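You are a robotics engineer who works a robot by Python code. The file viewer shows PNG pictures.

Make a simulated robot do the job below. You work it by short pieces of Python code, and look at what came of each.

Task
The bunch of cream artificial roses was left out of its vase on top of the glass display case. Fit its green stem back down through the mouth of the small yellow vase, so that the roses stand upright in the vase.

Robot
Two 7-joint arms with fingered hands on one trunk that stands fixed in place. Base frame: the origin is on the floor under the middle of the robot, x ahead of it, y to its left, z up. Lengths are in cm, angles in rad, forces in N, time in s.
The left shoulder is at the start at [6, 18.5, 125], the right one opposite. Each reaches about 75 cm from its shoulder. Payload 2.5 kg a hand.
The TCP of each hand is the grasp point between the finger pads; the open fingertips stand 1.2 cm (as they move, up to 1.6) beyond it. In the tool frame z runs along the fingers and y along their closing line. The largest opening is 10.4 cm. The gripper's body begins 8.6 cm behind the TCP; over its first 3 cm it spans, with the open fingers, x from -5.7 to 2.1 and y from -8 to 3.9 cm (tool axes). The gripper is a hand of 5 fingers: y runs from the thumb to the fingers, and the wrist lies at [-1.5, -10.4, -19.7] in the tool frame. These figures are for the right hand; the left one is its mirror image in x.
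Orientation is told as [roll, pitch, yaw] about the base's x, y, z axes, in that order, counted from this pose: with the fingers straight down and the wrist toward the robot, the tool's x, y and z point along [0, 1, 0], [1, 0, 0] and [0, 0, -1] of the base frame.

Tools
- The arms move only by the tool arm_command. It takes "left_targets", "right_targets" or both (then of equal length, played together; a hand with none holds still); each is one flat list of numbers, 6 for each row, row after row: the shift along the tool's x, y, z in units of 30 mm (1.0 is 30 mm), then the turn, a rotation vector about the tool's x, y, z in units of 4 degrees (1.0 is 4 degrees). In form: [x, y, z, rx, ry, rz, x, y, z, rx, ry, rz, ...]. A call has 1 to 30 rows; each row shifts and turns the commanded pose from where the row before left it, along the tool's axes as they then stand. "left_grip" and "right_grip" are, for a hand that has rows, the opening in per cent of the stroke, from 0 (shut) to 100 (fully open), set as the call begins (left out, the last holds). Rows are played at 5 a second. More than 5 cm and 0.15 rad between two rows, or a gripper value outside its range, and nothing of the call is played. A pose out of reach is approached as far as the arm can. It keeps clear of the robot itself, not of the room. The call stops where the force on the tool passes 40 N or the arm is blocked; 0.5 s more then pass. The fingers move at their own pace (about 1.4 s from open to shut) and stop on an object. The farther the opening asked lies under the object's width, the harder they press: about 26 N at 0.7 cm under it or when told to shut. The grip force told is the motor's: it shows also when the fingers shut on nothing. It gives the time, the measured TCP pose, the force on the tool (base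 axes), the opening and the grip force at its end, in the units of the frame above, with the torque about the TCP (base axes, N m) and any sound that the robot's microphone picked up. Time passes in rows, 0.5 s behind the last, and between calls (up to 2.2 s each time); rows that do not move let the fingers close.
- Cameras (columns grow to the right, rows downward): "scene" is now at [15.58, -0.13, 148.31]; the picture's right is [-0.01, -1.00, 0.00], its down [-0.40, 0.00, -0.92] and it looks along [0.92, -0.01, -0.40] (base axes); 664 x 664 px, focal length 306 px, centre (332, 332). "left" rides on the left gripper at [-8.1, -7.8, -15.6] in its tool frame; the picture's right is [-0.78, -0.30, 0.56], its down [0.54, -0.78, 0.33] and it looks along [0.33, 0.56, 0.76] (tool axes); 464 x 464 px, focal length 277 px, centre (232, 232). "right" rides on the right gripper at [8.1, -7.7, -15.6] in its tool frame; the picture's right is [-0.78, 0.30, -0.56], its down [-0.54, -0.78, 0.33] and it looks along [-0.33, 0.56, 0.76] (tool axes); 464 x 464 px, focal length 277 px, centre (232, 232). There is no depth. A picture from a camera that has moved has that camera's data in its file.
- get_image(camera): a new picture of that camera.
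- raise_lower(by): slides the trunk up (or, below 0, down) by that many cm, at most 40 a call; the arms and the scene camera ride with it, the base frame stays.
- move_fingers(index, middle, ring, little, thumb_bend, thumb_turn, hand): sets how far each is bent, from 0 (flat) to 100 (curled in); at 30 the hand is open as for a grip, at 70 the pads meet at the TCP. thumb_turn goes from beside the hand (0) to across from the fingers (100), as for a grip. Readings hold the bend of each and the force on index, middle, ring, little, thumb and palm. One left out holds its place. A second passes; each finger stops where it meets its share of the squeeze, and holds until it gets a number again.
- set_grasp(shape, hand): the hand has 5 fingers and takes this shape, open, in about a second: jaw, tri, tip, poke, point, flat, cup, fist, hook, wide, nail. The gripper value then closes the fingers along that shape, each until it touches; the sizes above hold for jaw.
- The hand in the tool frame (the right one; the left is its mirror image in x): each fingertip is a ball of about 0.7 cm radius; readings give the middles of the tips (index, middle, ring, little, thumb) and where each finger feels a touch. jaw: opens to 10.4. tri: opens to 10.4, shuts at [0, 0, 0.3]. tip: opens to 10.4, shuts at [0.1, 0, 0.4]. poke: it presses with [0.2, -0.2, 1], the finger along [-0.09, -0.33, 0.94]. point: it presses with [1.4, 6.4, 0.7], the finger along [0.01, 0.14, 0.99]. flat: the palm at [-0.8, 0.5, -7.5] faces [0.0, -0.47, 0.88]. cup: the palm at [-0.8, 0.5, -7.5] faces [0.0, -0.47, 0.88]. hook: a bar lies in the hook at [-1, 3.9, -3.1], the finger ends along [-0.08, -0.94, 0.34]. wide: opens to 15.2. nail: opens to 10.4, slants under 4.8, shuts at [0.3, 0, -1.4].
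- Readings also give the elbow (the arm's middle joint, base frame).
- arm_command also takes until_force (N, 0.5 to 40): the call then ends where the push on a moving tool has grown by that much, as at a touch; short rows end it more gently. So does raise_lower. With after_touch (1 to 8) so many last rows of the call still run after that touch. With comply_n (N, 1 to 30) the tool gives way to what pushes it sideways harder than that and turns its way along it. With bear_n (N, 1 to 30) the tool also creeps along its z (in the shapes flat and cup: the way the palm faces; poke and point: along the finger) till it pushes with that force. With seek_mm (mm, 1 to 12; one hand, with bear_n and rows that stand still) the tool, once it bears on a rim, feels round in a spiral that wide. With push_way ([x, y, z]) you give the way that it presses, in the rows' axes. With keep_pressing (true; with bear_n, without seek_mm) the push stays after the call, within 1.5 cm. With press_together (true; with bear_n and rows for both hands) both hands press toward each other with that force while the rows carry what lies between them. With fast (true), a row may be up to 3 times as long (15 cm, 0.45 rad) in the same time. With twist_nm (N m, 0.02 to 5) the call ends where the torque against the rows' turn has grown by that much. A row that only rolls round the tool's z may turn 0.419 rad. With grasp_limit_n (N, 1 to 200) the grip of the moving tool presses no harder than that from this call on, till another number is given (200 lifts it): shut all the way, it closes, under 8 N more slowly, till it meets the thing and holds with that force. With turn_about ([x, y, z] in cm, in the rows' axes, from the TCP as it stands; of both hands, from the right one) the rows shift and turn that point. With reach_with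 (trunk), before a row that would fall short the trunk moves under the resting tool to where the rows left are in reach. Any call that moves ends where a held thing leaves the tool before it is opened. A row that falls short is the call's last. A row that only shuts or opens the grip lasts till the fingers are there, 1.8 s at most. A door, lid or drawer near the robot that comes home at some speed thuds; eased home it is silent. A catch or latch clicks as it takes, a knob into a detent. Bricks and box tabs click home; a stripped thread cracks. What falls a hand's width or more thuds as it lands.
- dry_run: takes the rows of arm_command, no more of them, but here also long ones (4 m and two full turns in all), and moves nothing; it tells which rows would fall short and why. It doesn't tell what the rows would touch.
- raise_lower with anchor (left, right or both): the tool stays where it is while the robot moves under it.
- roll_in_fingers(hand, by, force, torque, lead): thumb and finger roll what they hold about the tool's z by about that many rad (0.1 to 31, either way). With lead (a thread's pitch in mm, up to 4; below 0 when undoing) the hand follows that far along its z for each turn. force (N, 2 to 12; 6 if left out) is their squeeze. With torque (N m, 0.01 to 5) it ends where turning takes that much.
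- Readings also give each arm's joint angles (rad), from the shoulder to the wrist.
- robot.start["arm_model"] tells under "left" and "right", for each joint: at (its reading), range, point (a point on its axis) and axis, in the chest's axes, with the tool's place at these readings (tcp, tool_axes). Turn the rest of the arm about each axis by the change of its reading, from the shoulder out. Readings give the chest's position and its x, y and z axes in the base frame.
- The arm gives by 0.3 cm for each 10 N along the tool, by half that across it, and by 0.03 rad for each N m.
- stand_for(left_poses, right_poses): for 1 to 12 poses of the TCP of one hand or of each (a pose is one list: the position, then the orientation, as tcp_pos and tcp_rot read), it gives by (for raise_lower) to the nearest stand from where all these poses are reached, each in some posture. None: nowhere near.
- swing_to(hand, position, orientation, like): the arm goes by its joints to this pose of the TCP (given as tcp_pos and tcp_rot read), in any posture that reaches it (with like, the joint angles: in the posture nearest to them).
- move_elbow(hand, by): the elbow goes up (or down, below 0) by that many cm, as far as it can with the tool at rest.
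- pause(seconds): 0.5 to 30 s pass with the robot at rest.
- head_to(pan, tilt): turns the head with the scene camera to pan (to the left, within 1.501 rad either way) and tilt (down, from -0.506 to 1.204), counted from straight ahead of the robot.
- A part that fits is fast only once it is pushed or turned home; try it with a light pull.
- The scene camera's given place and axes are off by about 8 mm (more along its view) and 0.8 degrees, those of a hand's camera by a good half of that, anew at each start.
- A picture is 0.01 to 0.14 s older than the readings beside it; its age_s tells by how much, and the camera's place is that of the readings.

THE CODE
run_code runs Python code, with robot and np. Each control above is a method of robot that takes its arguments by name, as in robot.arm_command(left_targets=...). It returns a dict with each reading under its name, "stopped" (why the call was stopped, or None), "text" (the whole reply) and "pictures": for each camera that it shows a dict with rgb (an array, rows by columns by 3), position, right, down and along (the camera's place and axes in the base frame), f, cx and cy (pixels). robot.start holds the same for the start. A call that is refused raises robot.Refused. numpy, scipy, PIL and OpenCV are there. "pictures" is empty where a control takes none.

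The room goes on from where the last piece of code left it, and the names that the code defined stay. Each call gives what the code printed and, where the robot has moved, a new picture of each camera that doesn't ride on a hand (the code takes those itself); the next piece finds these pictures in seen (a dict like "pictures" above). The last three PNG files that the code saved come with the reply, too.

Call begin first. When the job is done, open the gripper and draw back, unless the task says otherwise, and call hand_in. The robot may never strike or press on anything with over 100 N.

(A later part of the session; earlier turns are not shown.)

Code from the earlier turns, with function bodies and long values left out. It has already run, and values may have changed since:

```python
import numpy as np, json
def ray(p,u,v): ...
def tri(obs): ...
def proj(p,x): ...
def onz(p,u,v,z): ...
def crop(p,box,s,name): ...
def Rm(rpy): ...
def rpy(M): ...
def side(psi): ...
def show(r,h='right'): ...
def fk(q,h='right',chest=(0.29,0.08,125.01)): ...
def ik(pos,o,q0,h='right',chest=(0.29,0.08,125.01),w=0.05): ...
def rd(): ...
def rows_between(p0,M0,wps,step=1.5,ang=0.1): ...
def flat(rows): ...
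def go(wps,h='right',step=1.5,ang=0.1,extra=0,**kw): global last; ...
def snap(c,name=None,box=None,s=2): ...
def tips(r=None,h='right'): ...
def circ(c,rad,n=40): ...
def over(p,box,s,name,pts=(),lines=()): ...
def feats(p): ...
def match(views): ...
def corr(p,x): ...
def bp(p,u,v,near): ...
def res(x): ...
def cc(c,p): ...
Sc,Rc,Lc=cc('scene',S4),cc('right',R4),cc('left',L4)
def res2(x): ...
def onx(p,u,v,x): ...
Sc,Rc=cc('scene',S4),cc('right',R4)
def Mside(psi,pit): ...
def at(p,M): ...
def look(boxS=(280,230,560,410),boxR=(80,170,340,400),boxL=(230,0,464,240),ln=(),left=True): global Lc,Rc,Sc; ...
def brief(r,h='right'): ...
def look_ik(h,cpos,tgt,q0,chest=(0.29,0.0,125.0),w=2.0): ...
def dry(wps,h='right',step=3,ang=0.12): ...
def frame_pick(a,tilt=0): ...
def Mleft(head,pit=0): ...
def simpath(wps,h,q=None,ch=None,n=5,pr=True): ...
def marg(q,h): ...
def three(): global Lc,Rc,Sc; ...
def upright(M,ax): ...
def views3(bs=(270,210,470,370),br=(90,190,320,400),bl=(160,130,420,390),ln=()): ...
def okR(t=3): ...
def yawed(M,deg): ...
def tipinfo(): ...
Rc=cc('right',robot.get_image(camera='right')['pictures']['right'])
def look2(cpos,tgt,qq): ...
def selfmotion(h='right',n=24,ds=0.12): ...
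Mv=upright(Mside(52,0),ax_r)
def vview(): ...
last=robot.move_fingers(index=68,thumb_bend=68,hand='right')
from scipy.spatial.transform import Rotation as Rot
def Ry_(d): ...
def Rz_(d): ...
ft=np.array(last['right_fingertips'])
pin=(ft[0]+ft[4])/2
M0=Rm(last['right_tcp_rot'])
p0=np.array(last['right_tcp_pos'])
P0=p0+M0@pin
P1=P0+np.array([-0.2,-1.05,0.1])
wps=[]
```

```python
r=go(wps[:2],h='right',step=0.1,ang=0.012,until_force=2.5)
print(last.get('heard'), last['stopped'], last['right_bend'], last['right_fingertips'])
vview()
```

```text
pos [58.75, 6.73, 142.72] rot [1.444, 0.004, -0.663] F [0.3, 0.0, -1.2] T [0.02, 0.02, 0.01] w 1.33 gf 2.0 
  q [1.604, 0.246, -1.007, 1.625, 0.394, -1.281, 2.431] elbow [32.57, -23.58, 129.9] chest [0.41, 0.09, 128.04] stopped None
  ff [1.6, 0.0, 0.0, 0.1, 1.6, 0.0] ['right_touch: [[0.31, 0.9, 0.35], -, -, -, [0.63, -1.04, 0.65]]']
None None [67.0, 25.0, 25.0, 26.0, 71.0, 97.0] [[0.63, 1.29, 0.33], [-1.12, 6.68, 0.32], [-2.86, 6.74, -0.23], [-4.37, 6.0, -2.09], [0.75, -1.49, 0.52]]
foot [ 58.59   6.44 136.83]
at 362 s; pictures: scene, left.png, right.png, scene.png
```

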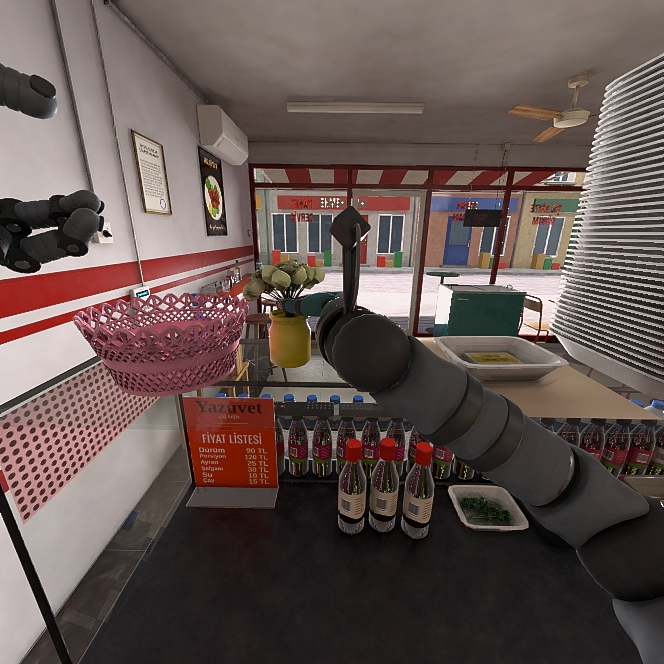

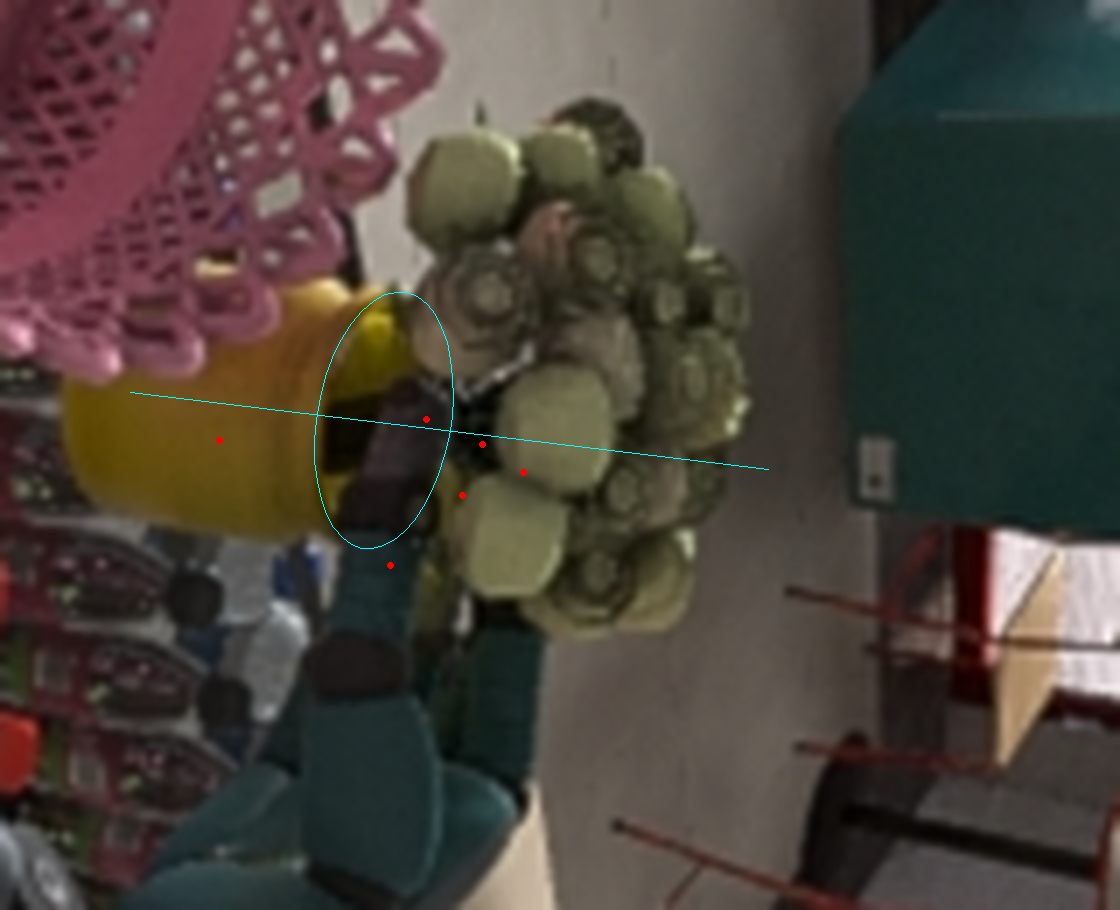

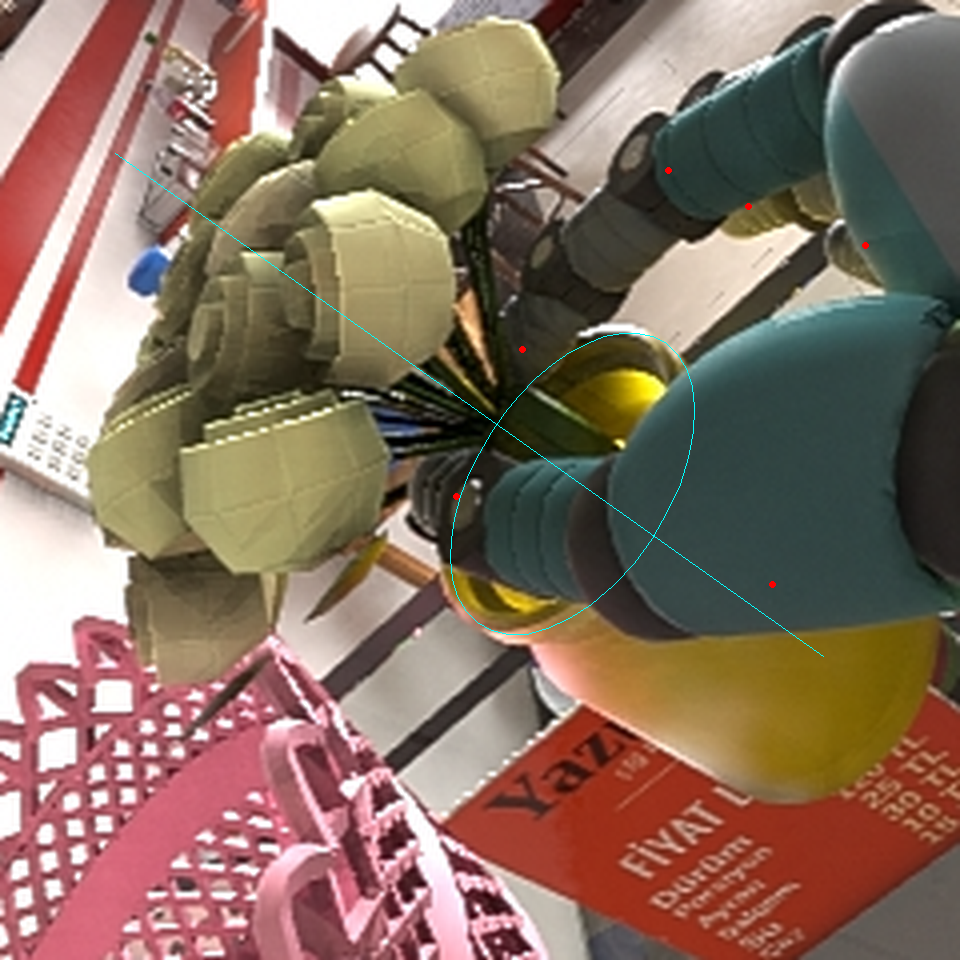

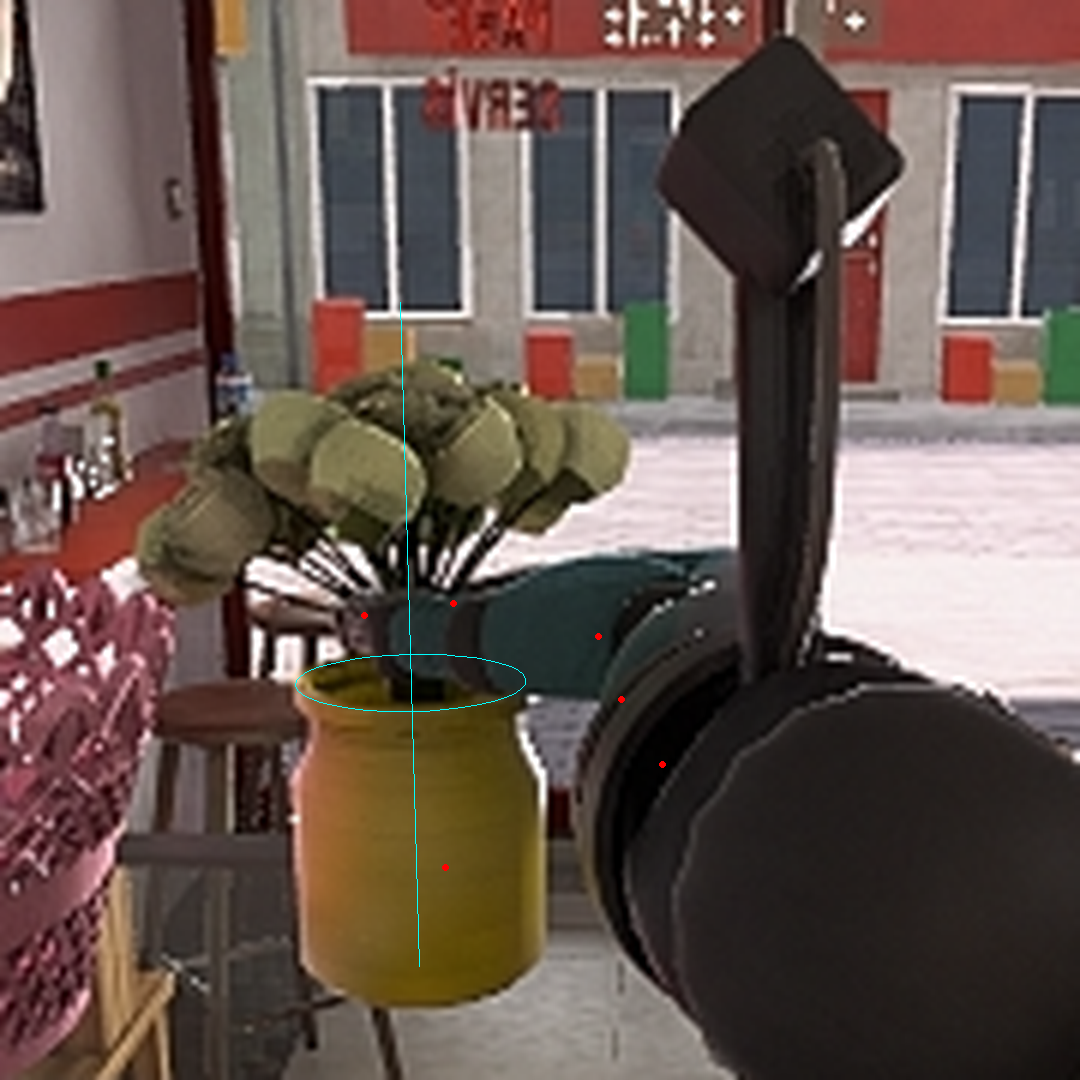

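```python
def S_(u,v): return (Sc,220+u/6,200+v/6)
def R_(u,v): return (Rc,100+u/4,180+v/4)
def L_(u,v): return (Lc,220+u/7,90+v/7)
obs={'A':[S_(205,535),R_(200,610),L_(478,310)],'B':[S_(295,445),R_(150,475),L_(555,425)],'C':[S_(368,470),R_(285,485),L_(510,535)],
'D':[S_(470,450),R_(375,288),L_(580,580)],'E':[S_(525,445),R_(400,165)],'F':[S_(585,450),R_(480,92)],'G':[S_(175,570),L_(465,190)],'top':[S_(405,625),R_(512,415)]}
for k,o in obs.items():
    print(k,tri(o))
print(Sc['position'],Rc['position'],Lc['position'])
```

```text
A (array([ 56.98,  11.42, 145.61]), [0.19, 0.03, 0.17])
B (array([ 56.38,   9.38, 147.69]), [0.13, 0.23, 0.14])
C (array([ 55.06,   7.6 , 147.15]), [0.16, 0.04, 0.13])
D (array([ 56.68,   5.54, 147.47]), [0.11, 0.08, 0.04])
E (array([ 58.44,   4.49, 147.57]), [0.22, 0.22])
F (array([ 59.04,   3.1 , 147.33]), [0.17, 0.17])
G (array([ 59.04,  12.75, 144.34]), [0.13, 0.13])
top (array([ 59.74,   7.32, 142.72]), [0.12, 0.12])
[ 15.25   1.31 152.96] [ 44.42   0.74 152.61] [ 26.73  29.16 166.41]
at 362 s; pictures: none, as the robot has not moved
```

```python
ft=np.array(last['right_fingertips']); pin=(ft[0]+ft[4])/2
M0=Rm(last['right_tcp_rot']); p0=np.array(last['right_tcp_pos'])
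P0=p0+M0@pin; print('pinch',P0)
P1=np.array([58.58,6.78,143.3])
wps=[]
for t in np.linspace(0,1,5)[1:]:
    M=Mv@Ry_(-6-13*t); P=P0+(P1-P0)*t
    wps.append((P-M@pin,M))
ok=dry(wps,'right',0.1,0.012); print(ok)
print({k:v for k,v in robot.start['arm_model']['right'].items() if k!='tool_axes'} if False else '')
if ok:
    r=go(wps[:2],h='right',step=0.1,ang=0.012,until_force=2.5)
    print(last.get('heard'), last['stopped'], last['right_bend'], last['right_fingertips'])
    vview()
```

```text
pinch [ 58.99   7.19 143.35]
20 every row is in reach
right fingertips at the last pose, as now bent (base frame): [[59.6, 5.7, 143.2], [63.5, 1.9, 141.5], [62.8, 1.1, 140.0], [60.8, -0.3, 139.3], [57.6, 7.6, 143.3]]
True

pos [58.8, 6.64, 142.62] rot [1.419, 0.011, -0.665] F [0.8, -0.1, 0.0] T [0.0, 0.02, -0.01] w 1.45 gf 0.1 
  q [1.618, 0.241, -1.002, 1.611, 0.424, -1.297, 2.407] elbow [32.56, -23.16, 130.17] chest [0.42, 0.09, 128.04] stopped stopped in row 4 (right hand): the held thing left the tool; the commanded pose is now the measured one
  ff [0.3, 0.0, 0.1, 0.1, 0.5, 0.0] ['right_touch: [-, -, -, -, [0.8, -1.19, 0.63]]']
None stopped in row 4 (right hand): the held thing left the tool; the commanded pose is now the measured one [68.0, 25.0, 25.0, 26.0, 68.0, 97.0] [[0.6, 1.24, 0.39], [-1.12, 6.68, 0.32], [-2.86, 6.74, -0.23], [-4.37, 6.0, -2.09], [0.77, -1.76, 0.45]]
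foot [ 58.52   6.26 136.74]
at 363 s; pictures: scene, left.png, right.png, scene.png
```

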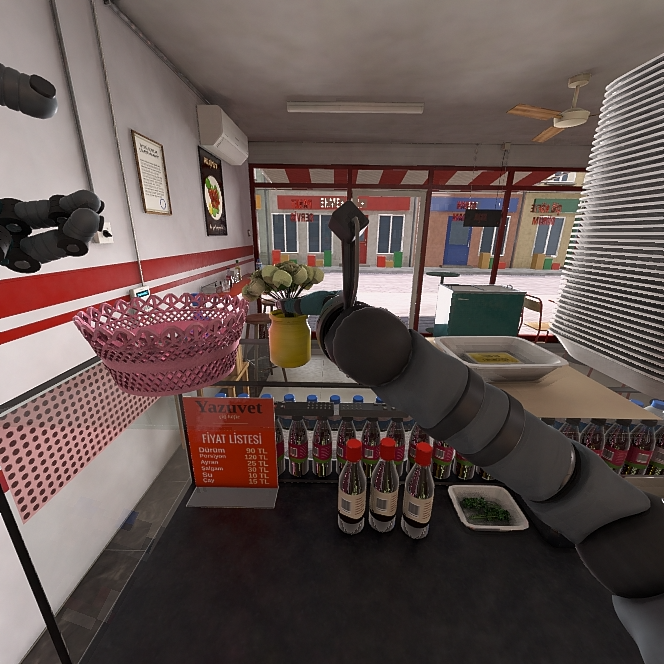

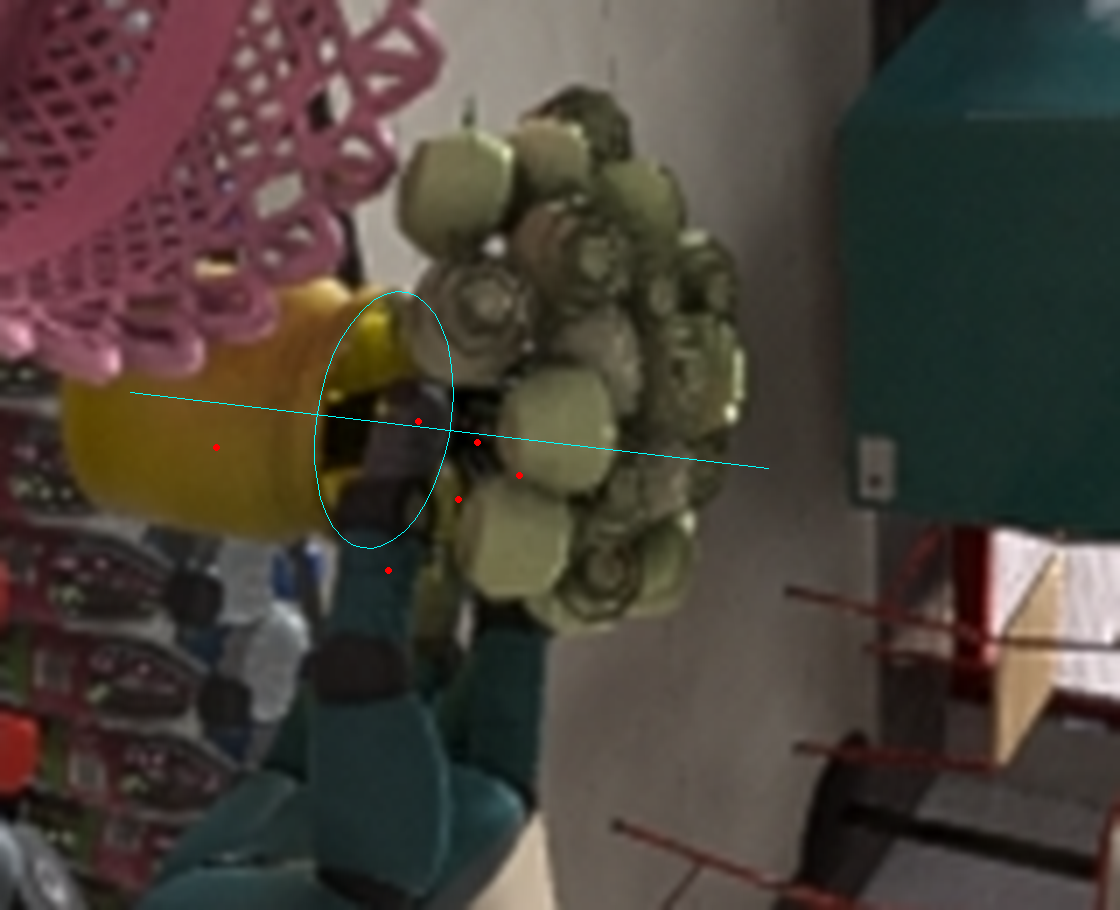

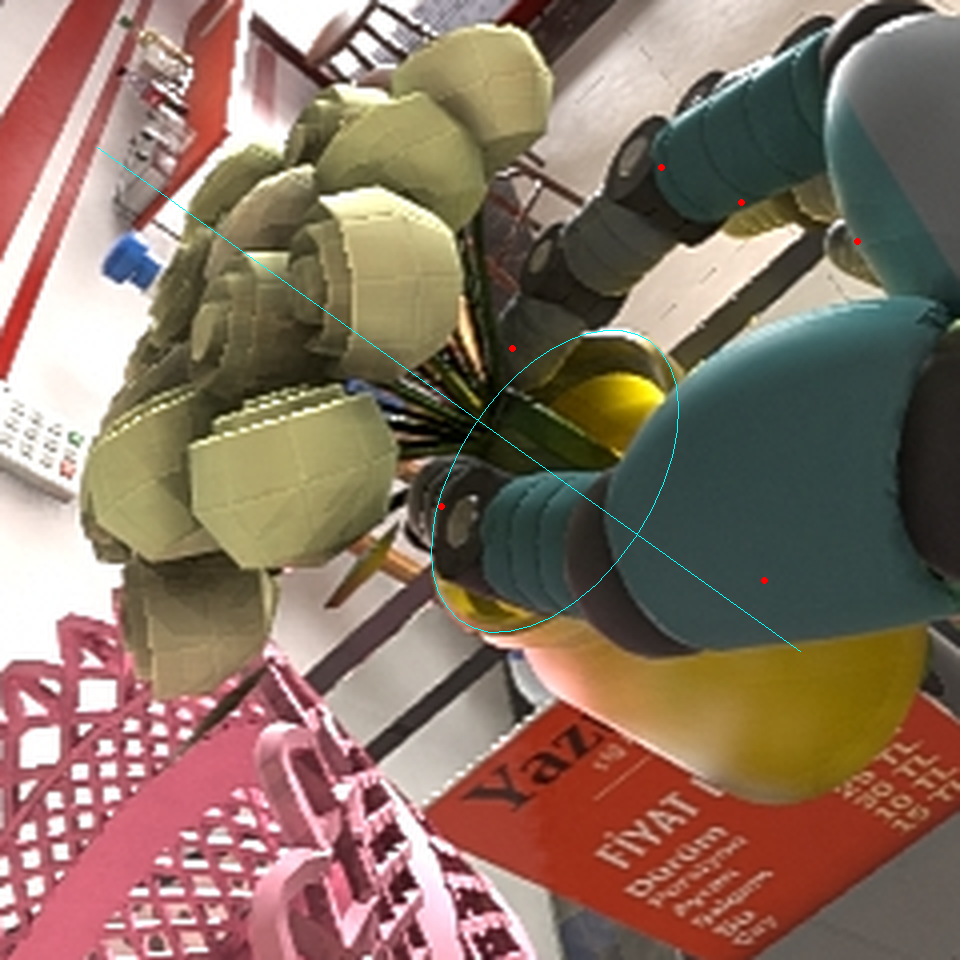

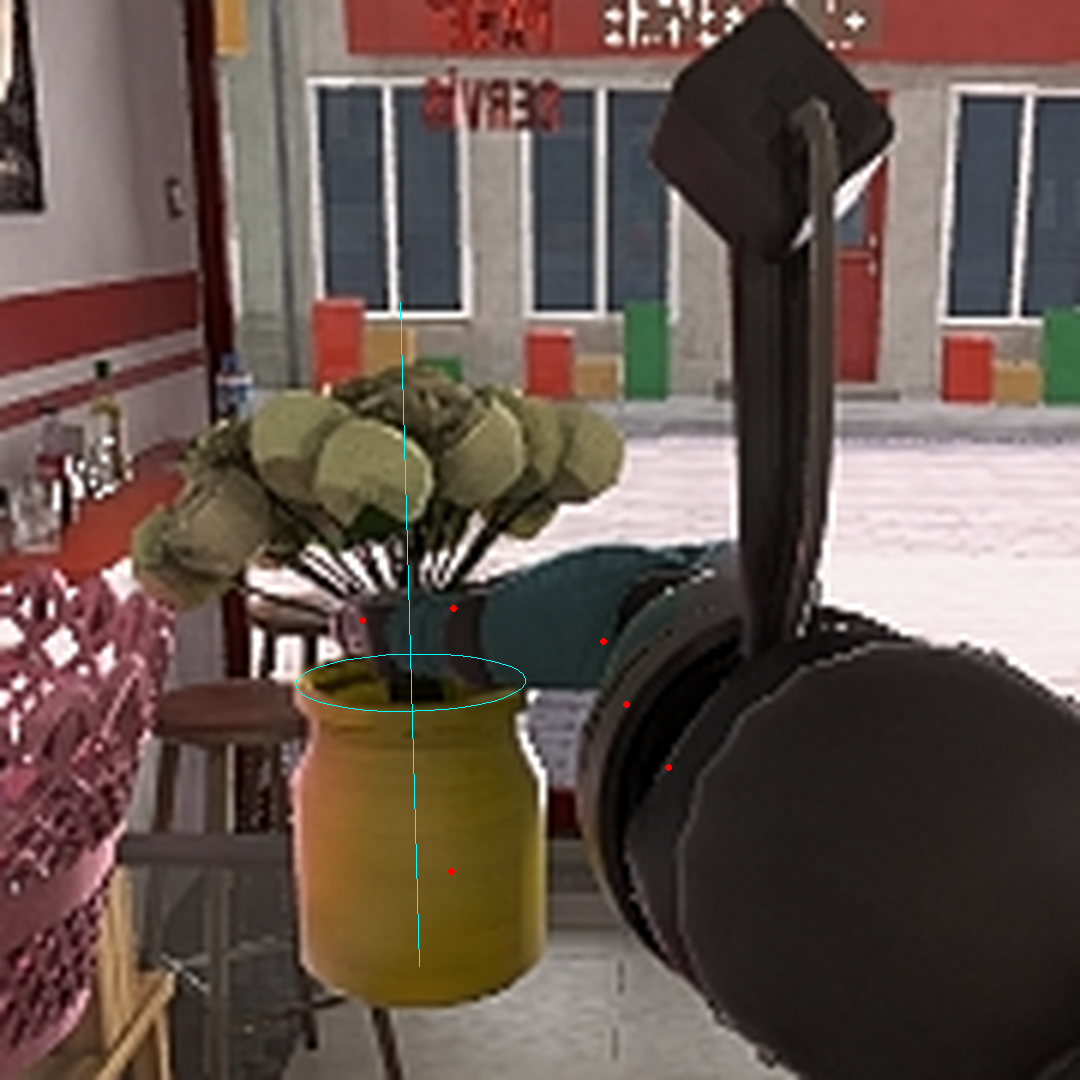

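```python
from PIL import Image, ImageDraw
def bright(pic,box,s,name,g=0.55,pts=()):
    im=Image.fromarray((255*(pic['rgb']/255.)**g).astype(np.uint8)).crop(box)
    im=im.resize((im.width*s,im.height*s),Image.BICUBIC); d=ImageDraw.Draw(im)
    for P in pts:
        u,v=proj(pic,np.array(P))[:2]; x=(u-box[0])*s; y=(v-box[1])*s; d.ellipse([x-3,y-3,x+3,y+3],fill='red')
    im.save(name)
T=tips(last,'right'); print(np.round(T,2))
bright(Lc,(250,115,320,185),14,'left.png',pts=[T[0],T[4]])
bright(Rc,(180,240,290,340),9,'right.png',pts=[T[0],T[4]])
bright(Sc,(255,275,325,335),14,'scene.png',pts=[T[0],T[4]])
```

```text
[[ 60.07   6.25 143.14]
 [ 64.14   2.64 141.39]
 [ 63.67   1.98 139.75]
 [ 61.8    0.82 138.55]
 [ 57.77   8.16 143.33]]
at 363 s; pictures: left.png, right.png, scene.png
```

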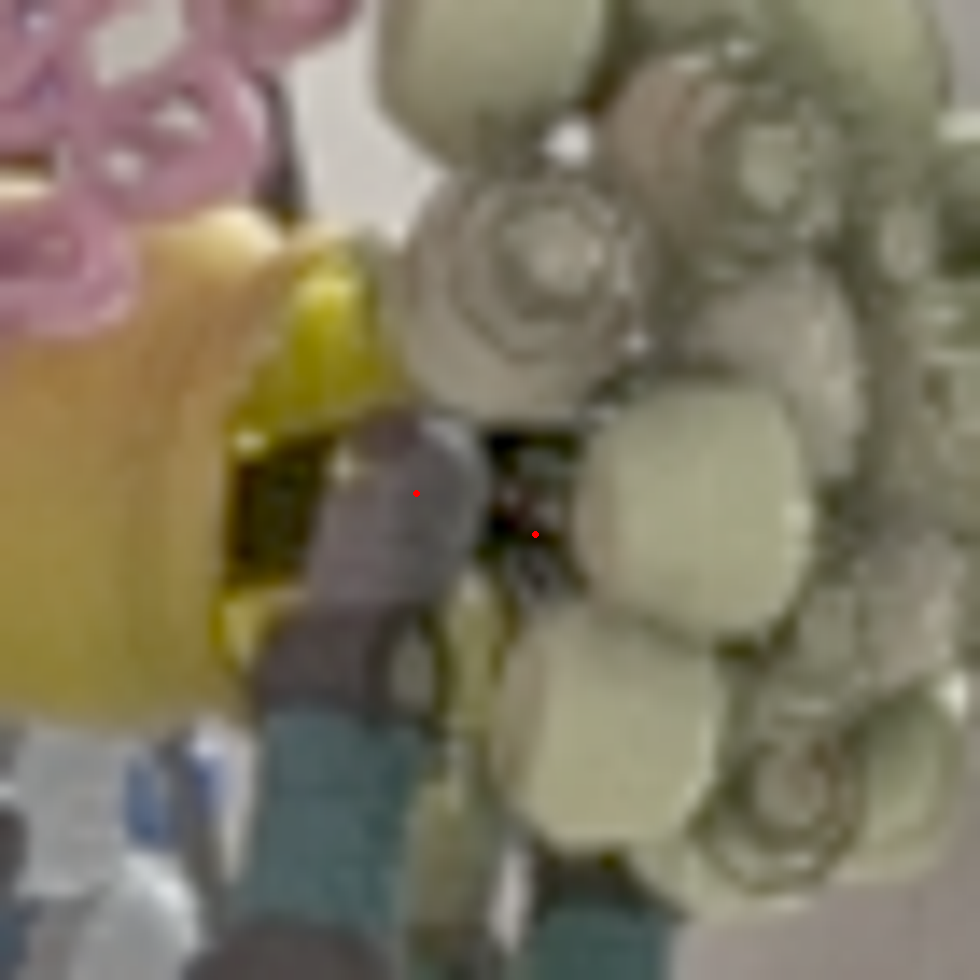

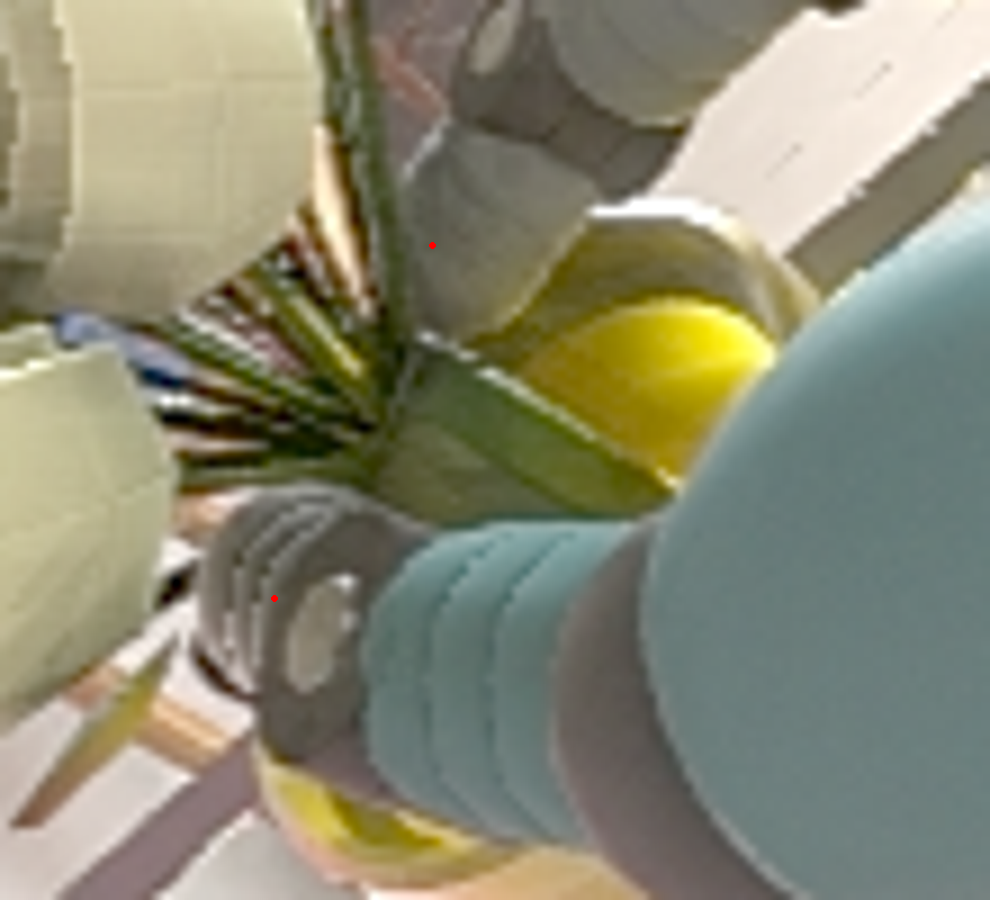

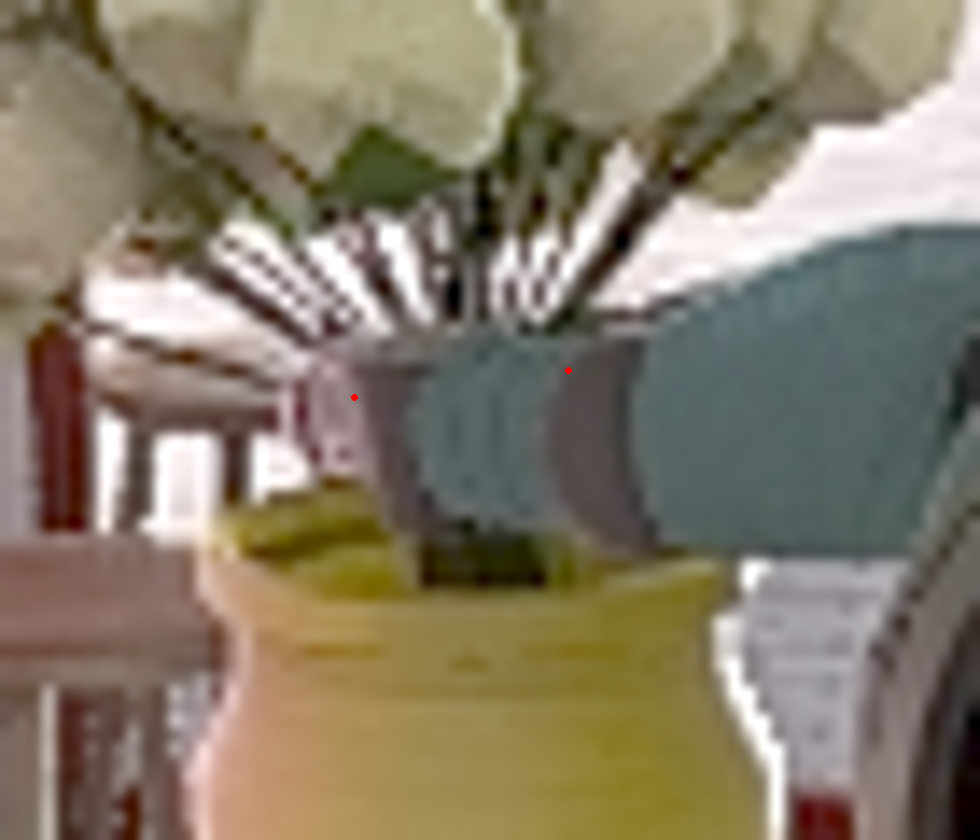

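```python
last=robot.arm_command(right_targets=[0]*6,grasp_limit_n=6)
brief(last,'right')
last=robot.move_fingers(index=75,thumb_bend=69,hand='right')
brief(last,'right'); print(last.get('heard'), last['right_bend'], last['right_fingertips'])
last=robot.pause(seconds=0.6)
brief(last,'right'); print(last.get('heard'), last['right_bend'], last['right_fingertips'])
vview()
```

```text
pos [58.67, 6.75, 142.65] rot [1.419, 0.009, -0.665] F [0.6, 0.2, 0.2] T [0.01, 0.03, 0.04] w 1.4 gf 0.4 
  q [1.616, 0.241, -1.004, 1.614, 0.421, -1.297, 2.41] elbow [32.49, -23.05, 130.2] chest [0.41, 0.1, 128.04] stopped None
  ff [0.2, 0.0, 0.1, 0.1, 0.3, 0.1] ['right_touch: [-, -, -, -, [0.79, -1.23, 0.65]]']
pos [58.67, 6.76, 142.65] rot [1.419, 0.011, -0.665] F [0.3, -0.2, 0.1] T [0.0, 0.03, -0.01] w 1.04 gf 3.1 
  q [1.616, 0.241, -1.004, 1.614, 0.421, -1.297, 2.41] elbow [32.59, -23.47, 130.53] chest [0.41, 0.1, 128.04] stopped None
  ff [2.9, 0.0, 0.0, 0.1, 3.1, 0.1] ['right_touch: [[0.5, 0.7, 0.32], -, -, -, [0.33, -1.03, 0.68]]']
None [70.0, 25.0, 25.0, 26.0, 69.0, 99.0] [[0.67, 1.01, 0.07], [-1.12, 6.68, 0.32], [-2.86, 6.74, -0.23], [-4.37, 6.0, -2.09], [0.42, -1.48, 0.53]]
pos [58.68, 6.75, 142.65] rot [1.419, 0.009, -0.665] F [0.3, 0.2, -0.2] T [0.02, 0.01, -0.02] w 1.03 gf 3.3 
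  q [1.616, 0.241, -1.004, 1.613, 0.421, -1.297, 2.41] elbow [32.5, -23.53, 130.34] chest [0.41, 0.1, 128.04] stopped None
  ff [2.8, 0.1, 0.0, 0.0, 3.0, 0.0] ['right_touch: [[0.5, 0.76, 0.23], -, -, -, [0.39, -1.01, 0.62]]']
None [70.0, 25.0, 25.0, 26.0, 69.0, 99.0] [[0.67, 1.01, 0.07], [-1.12, 6.68, 0.32], [-2.86, 6.74, -0.23], [-4.37, 6.0, -2.09], [0.42, -1.51, 0.48]]
foot [ 58.41   6.36 136.77]
at 366 s; pictures: scene, left.png, right.png, scene.png
```

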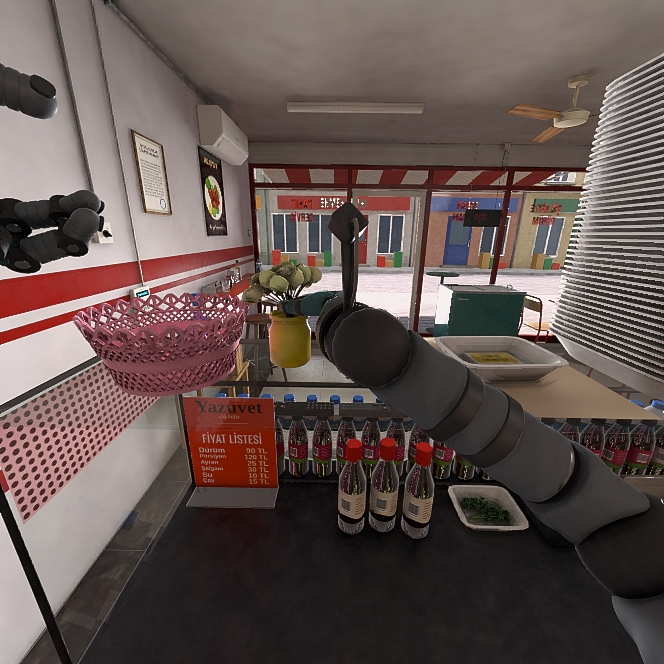

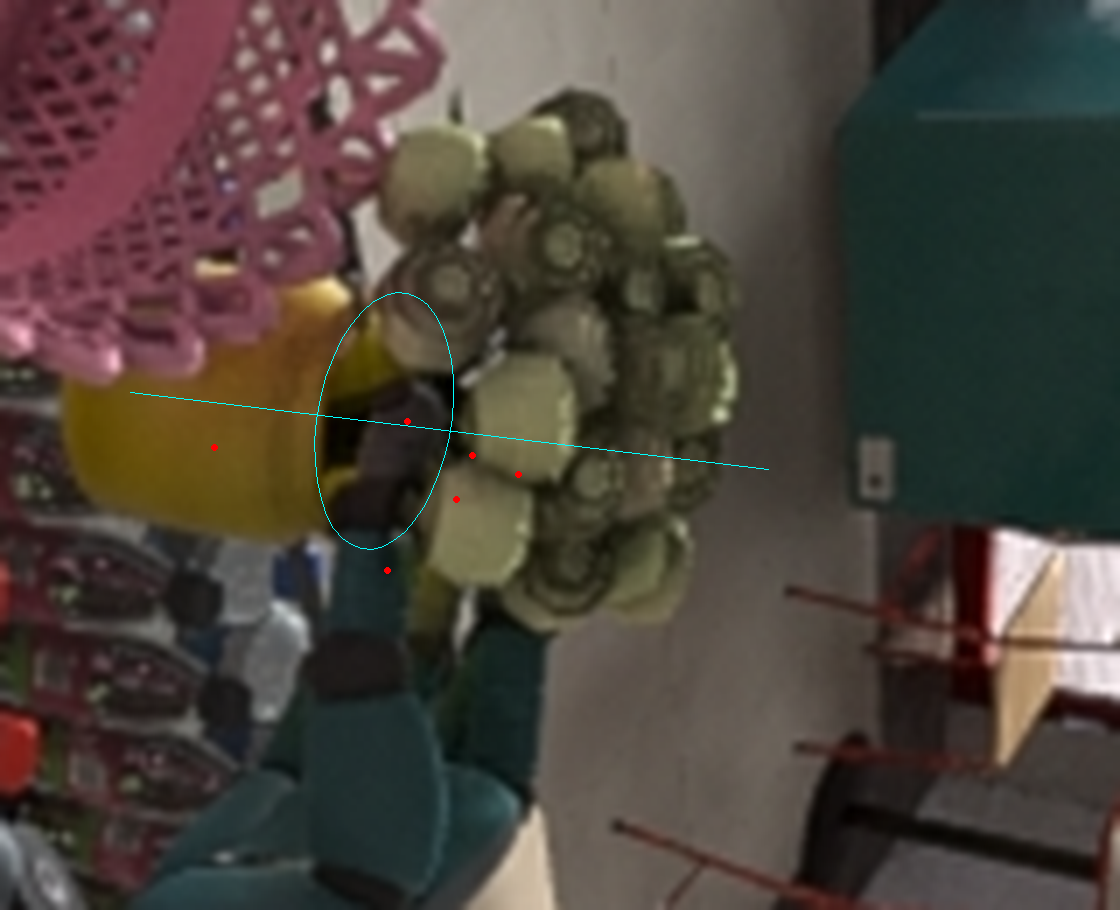

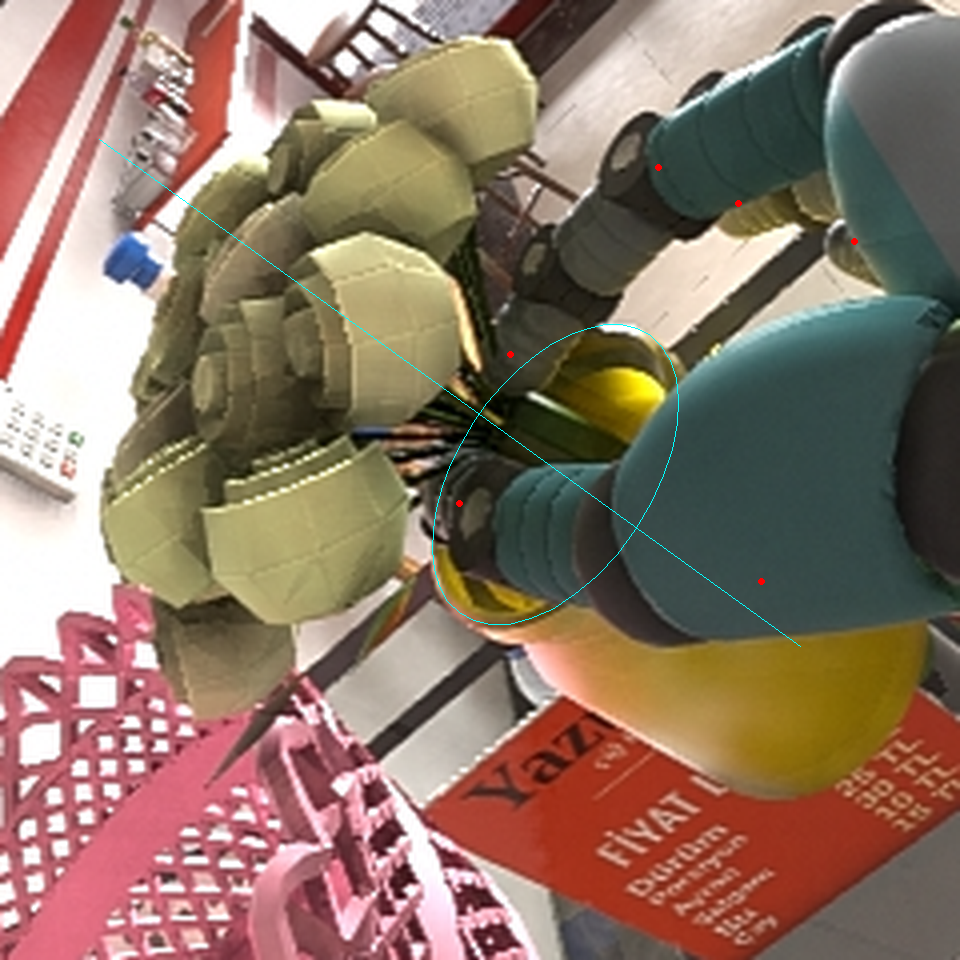

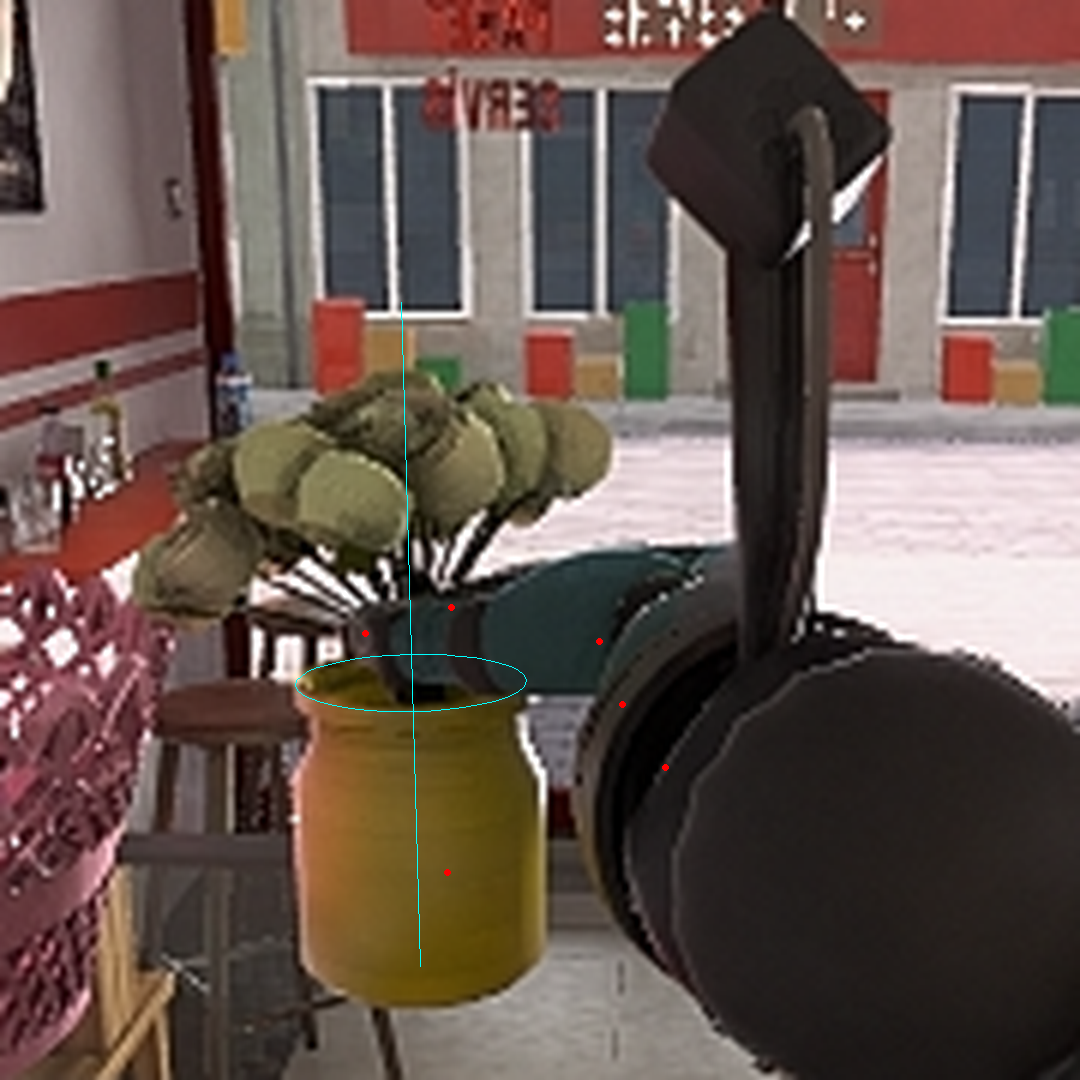

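```python
ft=np.array(last['right_fingertips']); pin=(ft[0]+ft[4])/2+np.array([0,0,0.3])
M0=Rm(last['right_tcp_rot']); p0=np.array(last['right_tcp_pos'])
P0=p0+M0@pin; print('pinch',P0)
P1=P0+np.array([-0.35,-0.65,0.05])
wps=[]
for t in np.linspace(0,1,5)[1:]:
    M=Mv@Ry_(-7.5-11.5*t); P=P0+(P1-P0)*t
    wps.append((P-M@pin,M))
ok=dry(wps,'right',0.1,0.012); print(ok)
if ok:
    r=go(wps[:2],h='right',step=0.1,ang=0.012,until_force=2.5)
    print(last.get('heard'), last['stopped'], last['right_bend'], last['right_fingertips'])
    vview()
```

```text
pinch [ 58.89   7.41 143.1 ]
20 every row is in reach
right fingertips at the last pose, as now bent (base frame): [[59.4, 5.6, 143.5], [63.6, 1.7, 141.7], [62.9, 0.9, 140.1], [60.9, -0.5, 139.4], [57.6, 7.4, 143.2]]
True
pos [58.56, 6.33, 142.8] rot [1.319, 0.015, -0.667] F [0.7, 0.6, 0.0] T [0.0, -0.01, 0.0] w 0.98 gf 3.1 
  q [1.672, 0.232, -0.99, 1.567, 0.531, -1.36, 2.311] elbow [32.76, -22.95, 131.88] chest [0.42, 0.11, 128.05] stopped None
  ff [3.6, 0.0, 0.0, 0.0, 3.2, 0.1] ['right_touch: [[0.37, 0.74, 0.29], -, -, -, [0.41, -1.1, 0.53]]']
None None [70.0, 25.0, 25.0, 26.0, 70.0, 98.0] [[0.67, 1.01, 0.07], [-1.12, 6.68, 0.32], [-2.86, 6.74, -0.23], [-4.37, 6.0, -2.09], [0.47, -1.38, 0.52]]
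foot [ 57.9   5.5 137. ]
at 368 s; pictures: scene, left.png, right.png, scene.png
```

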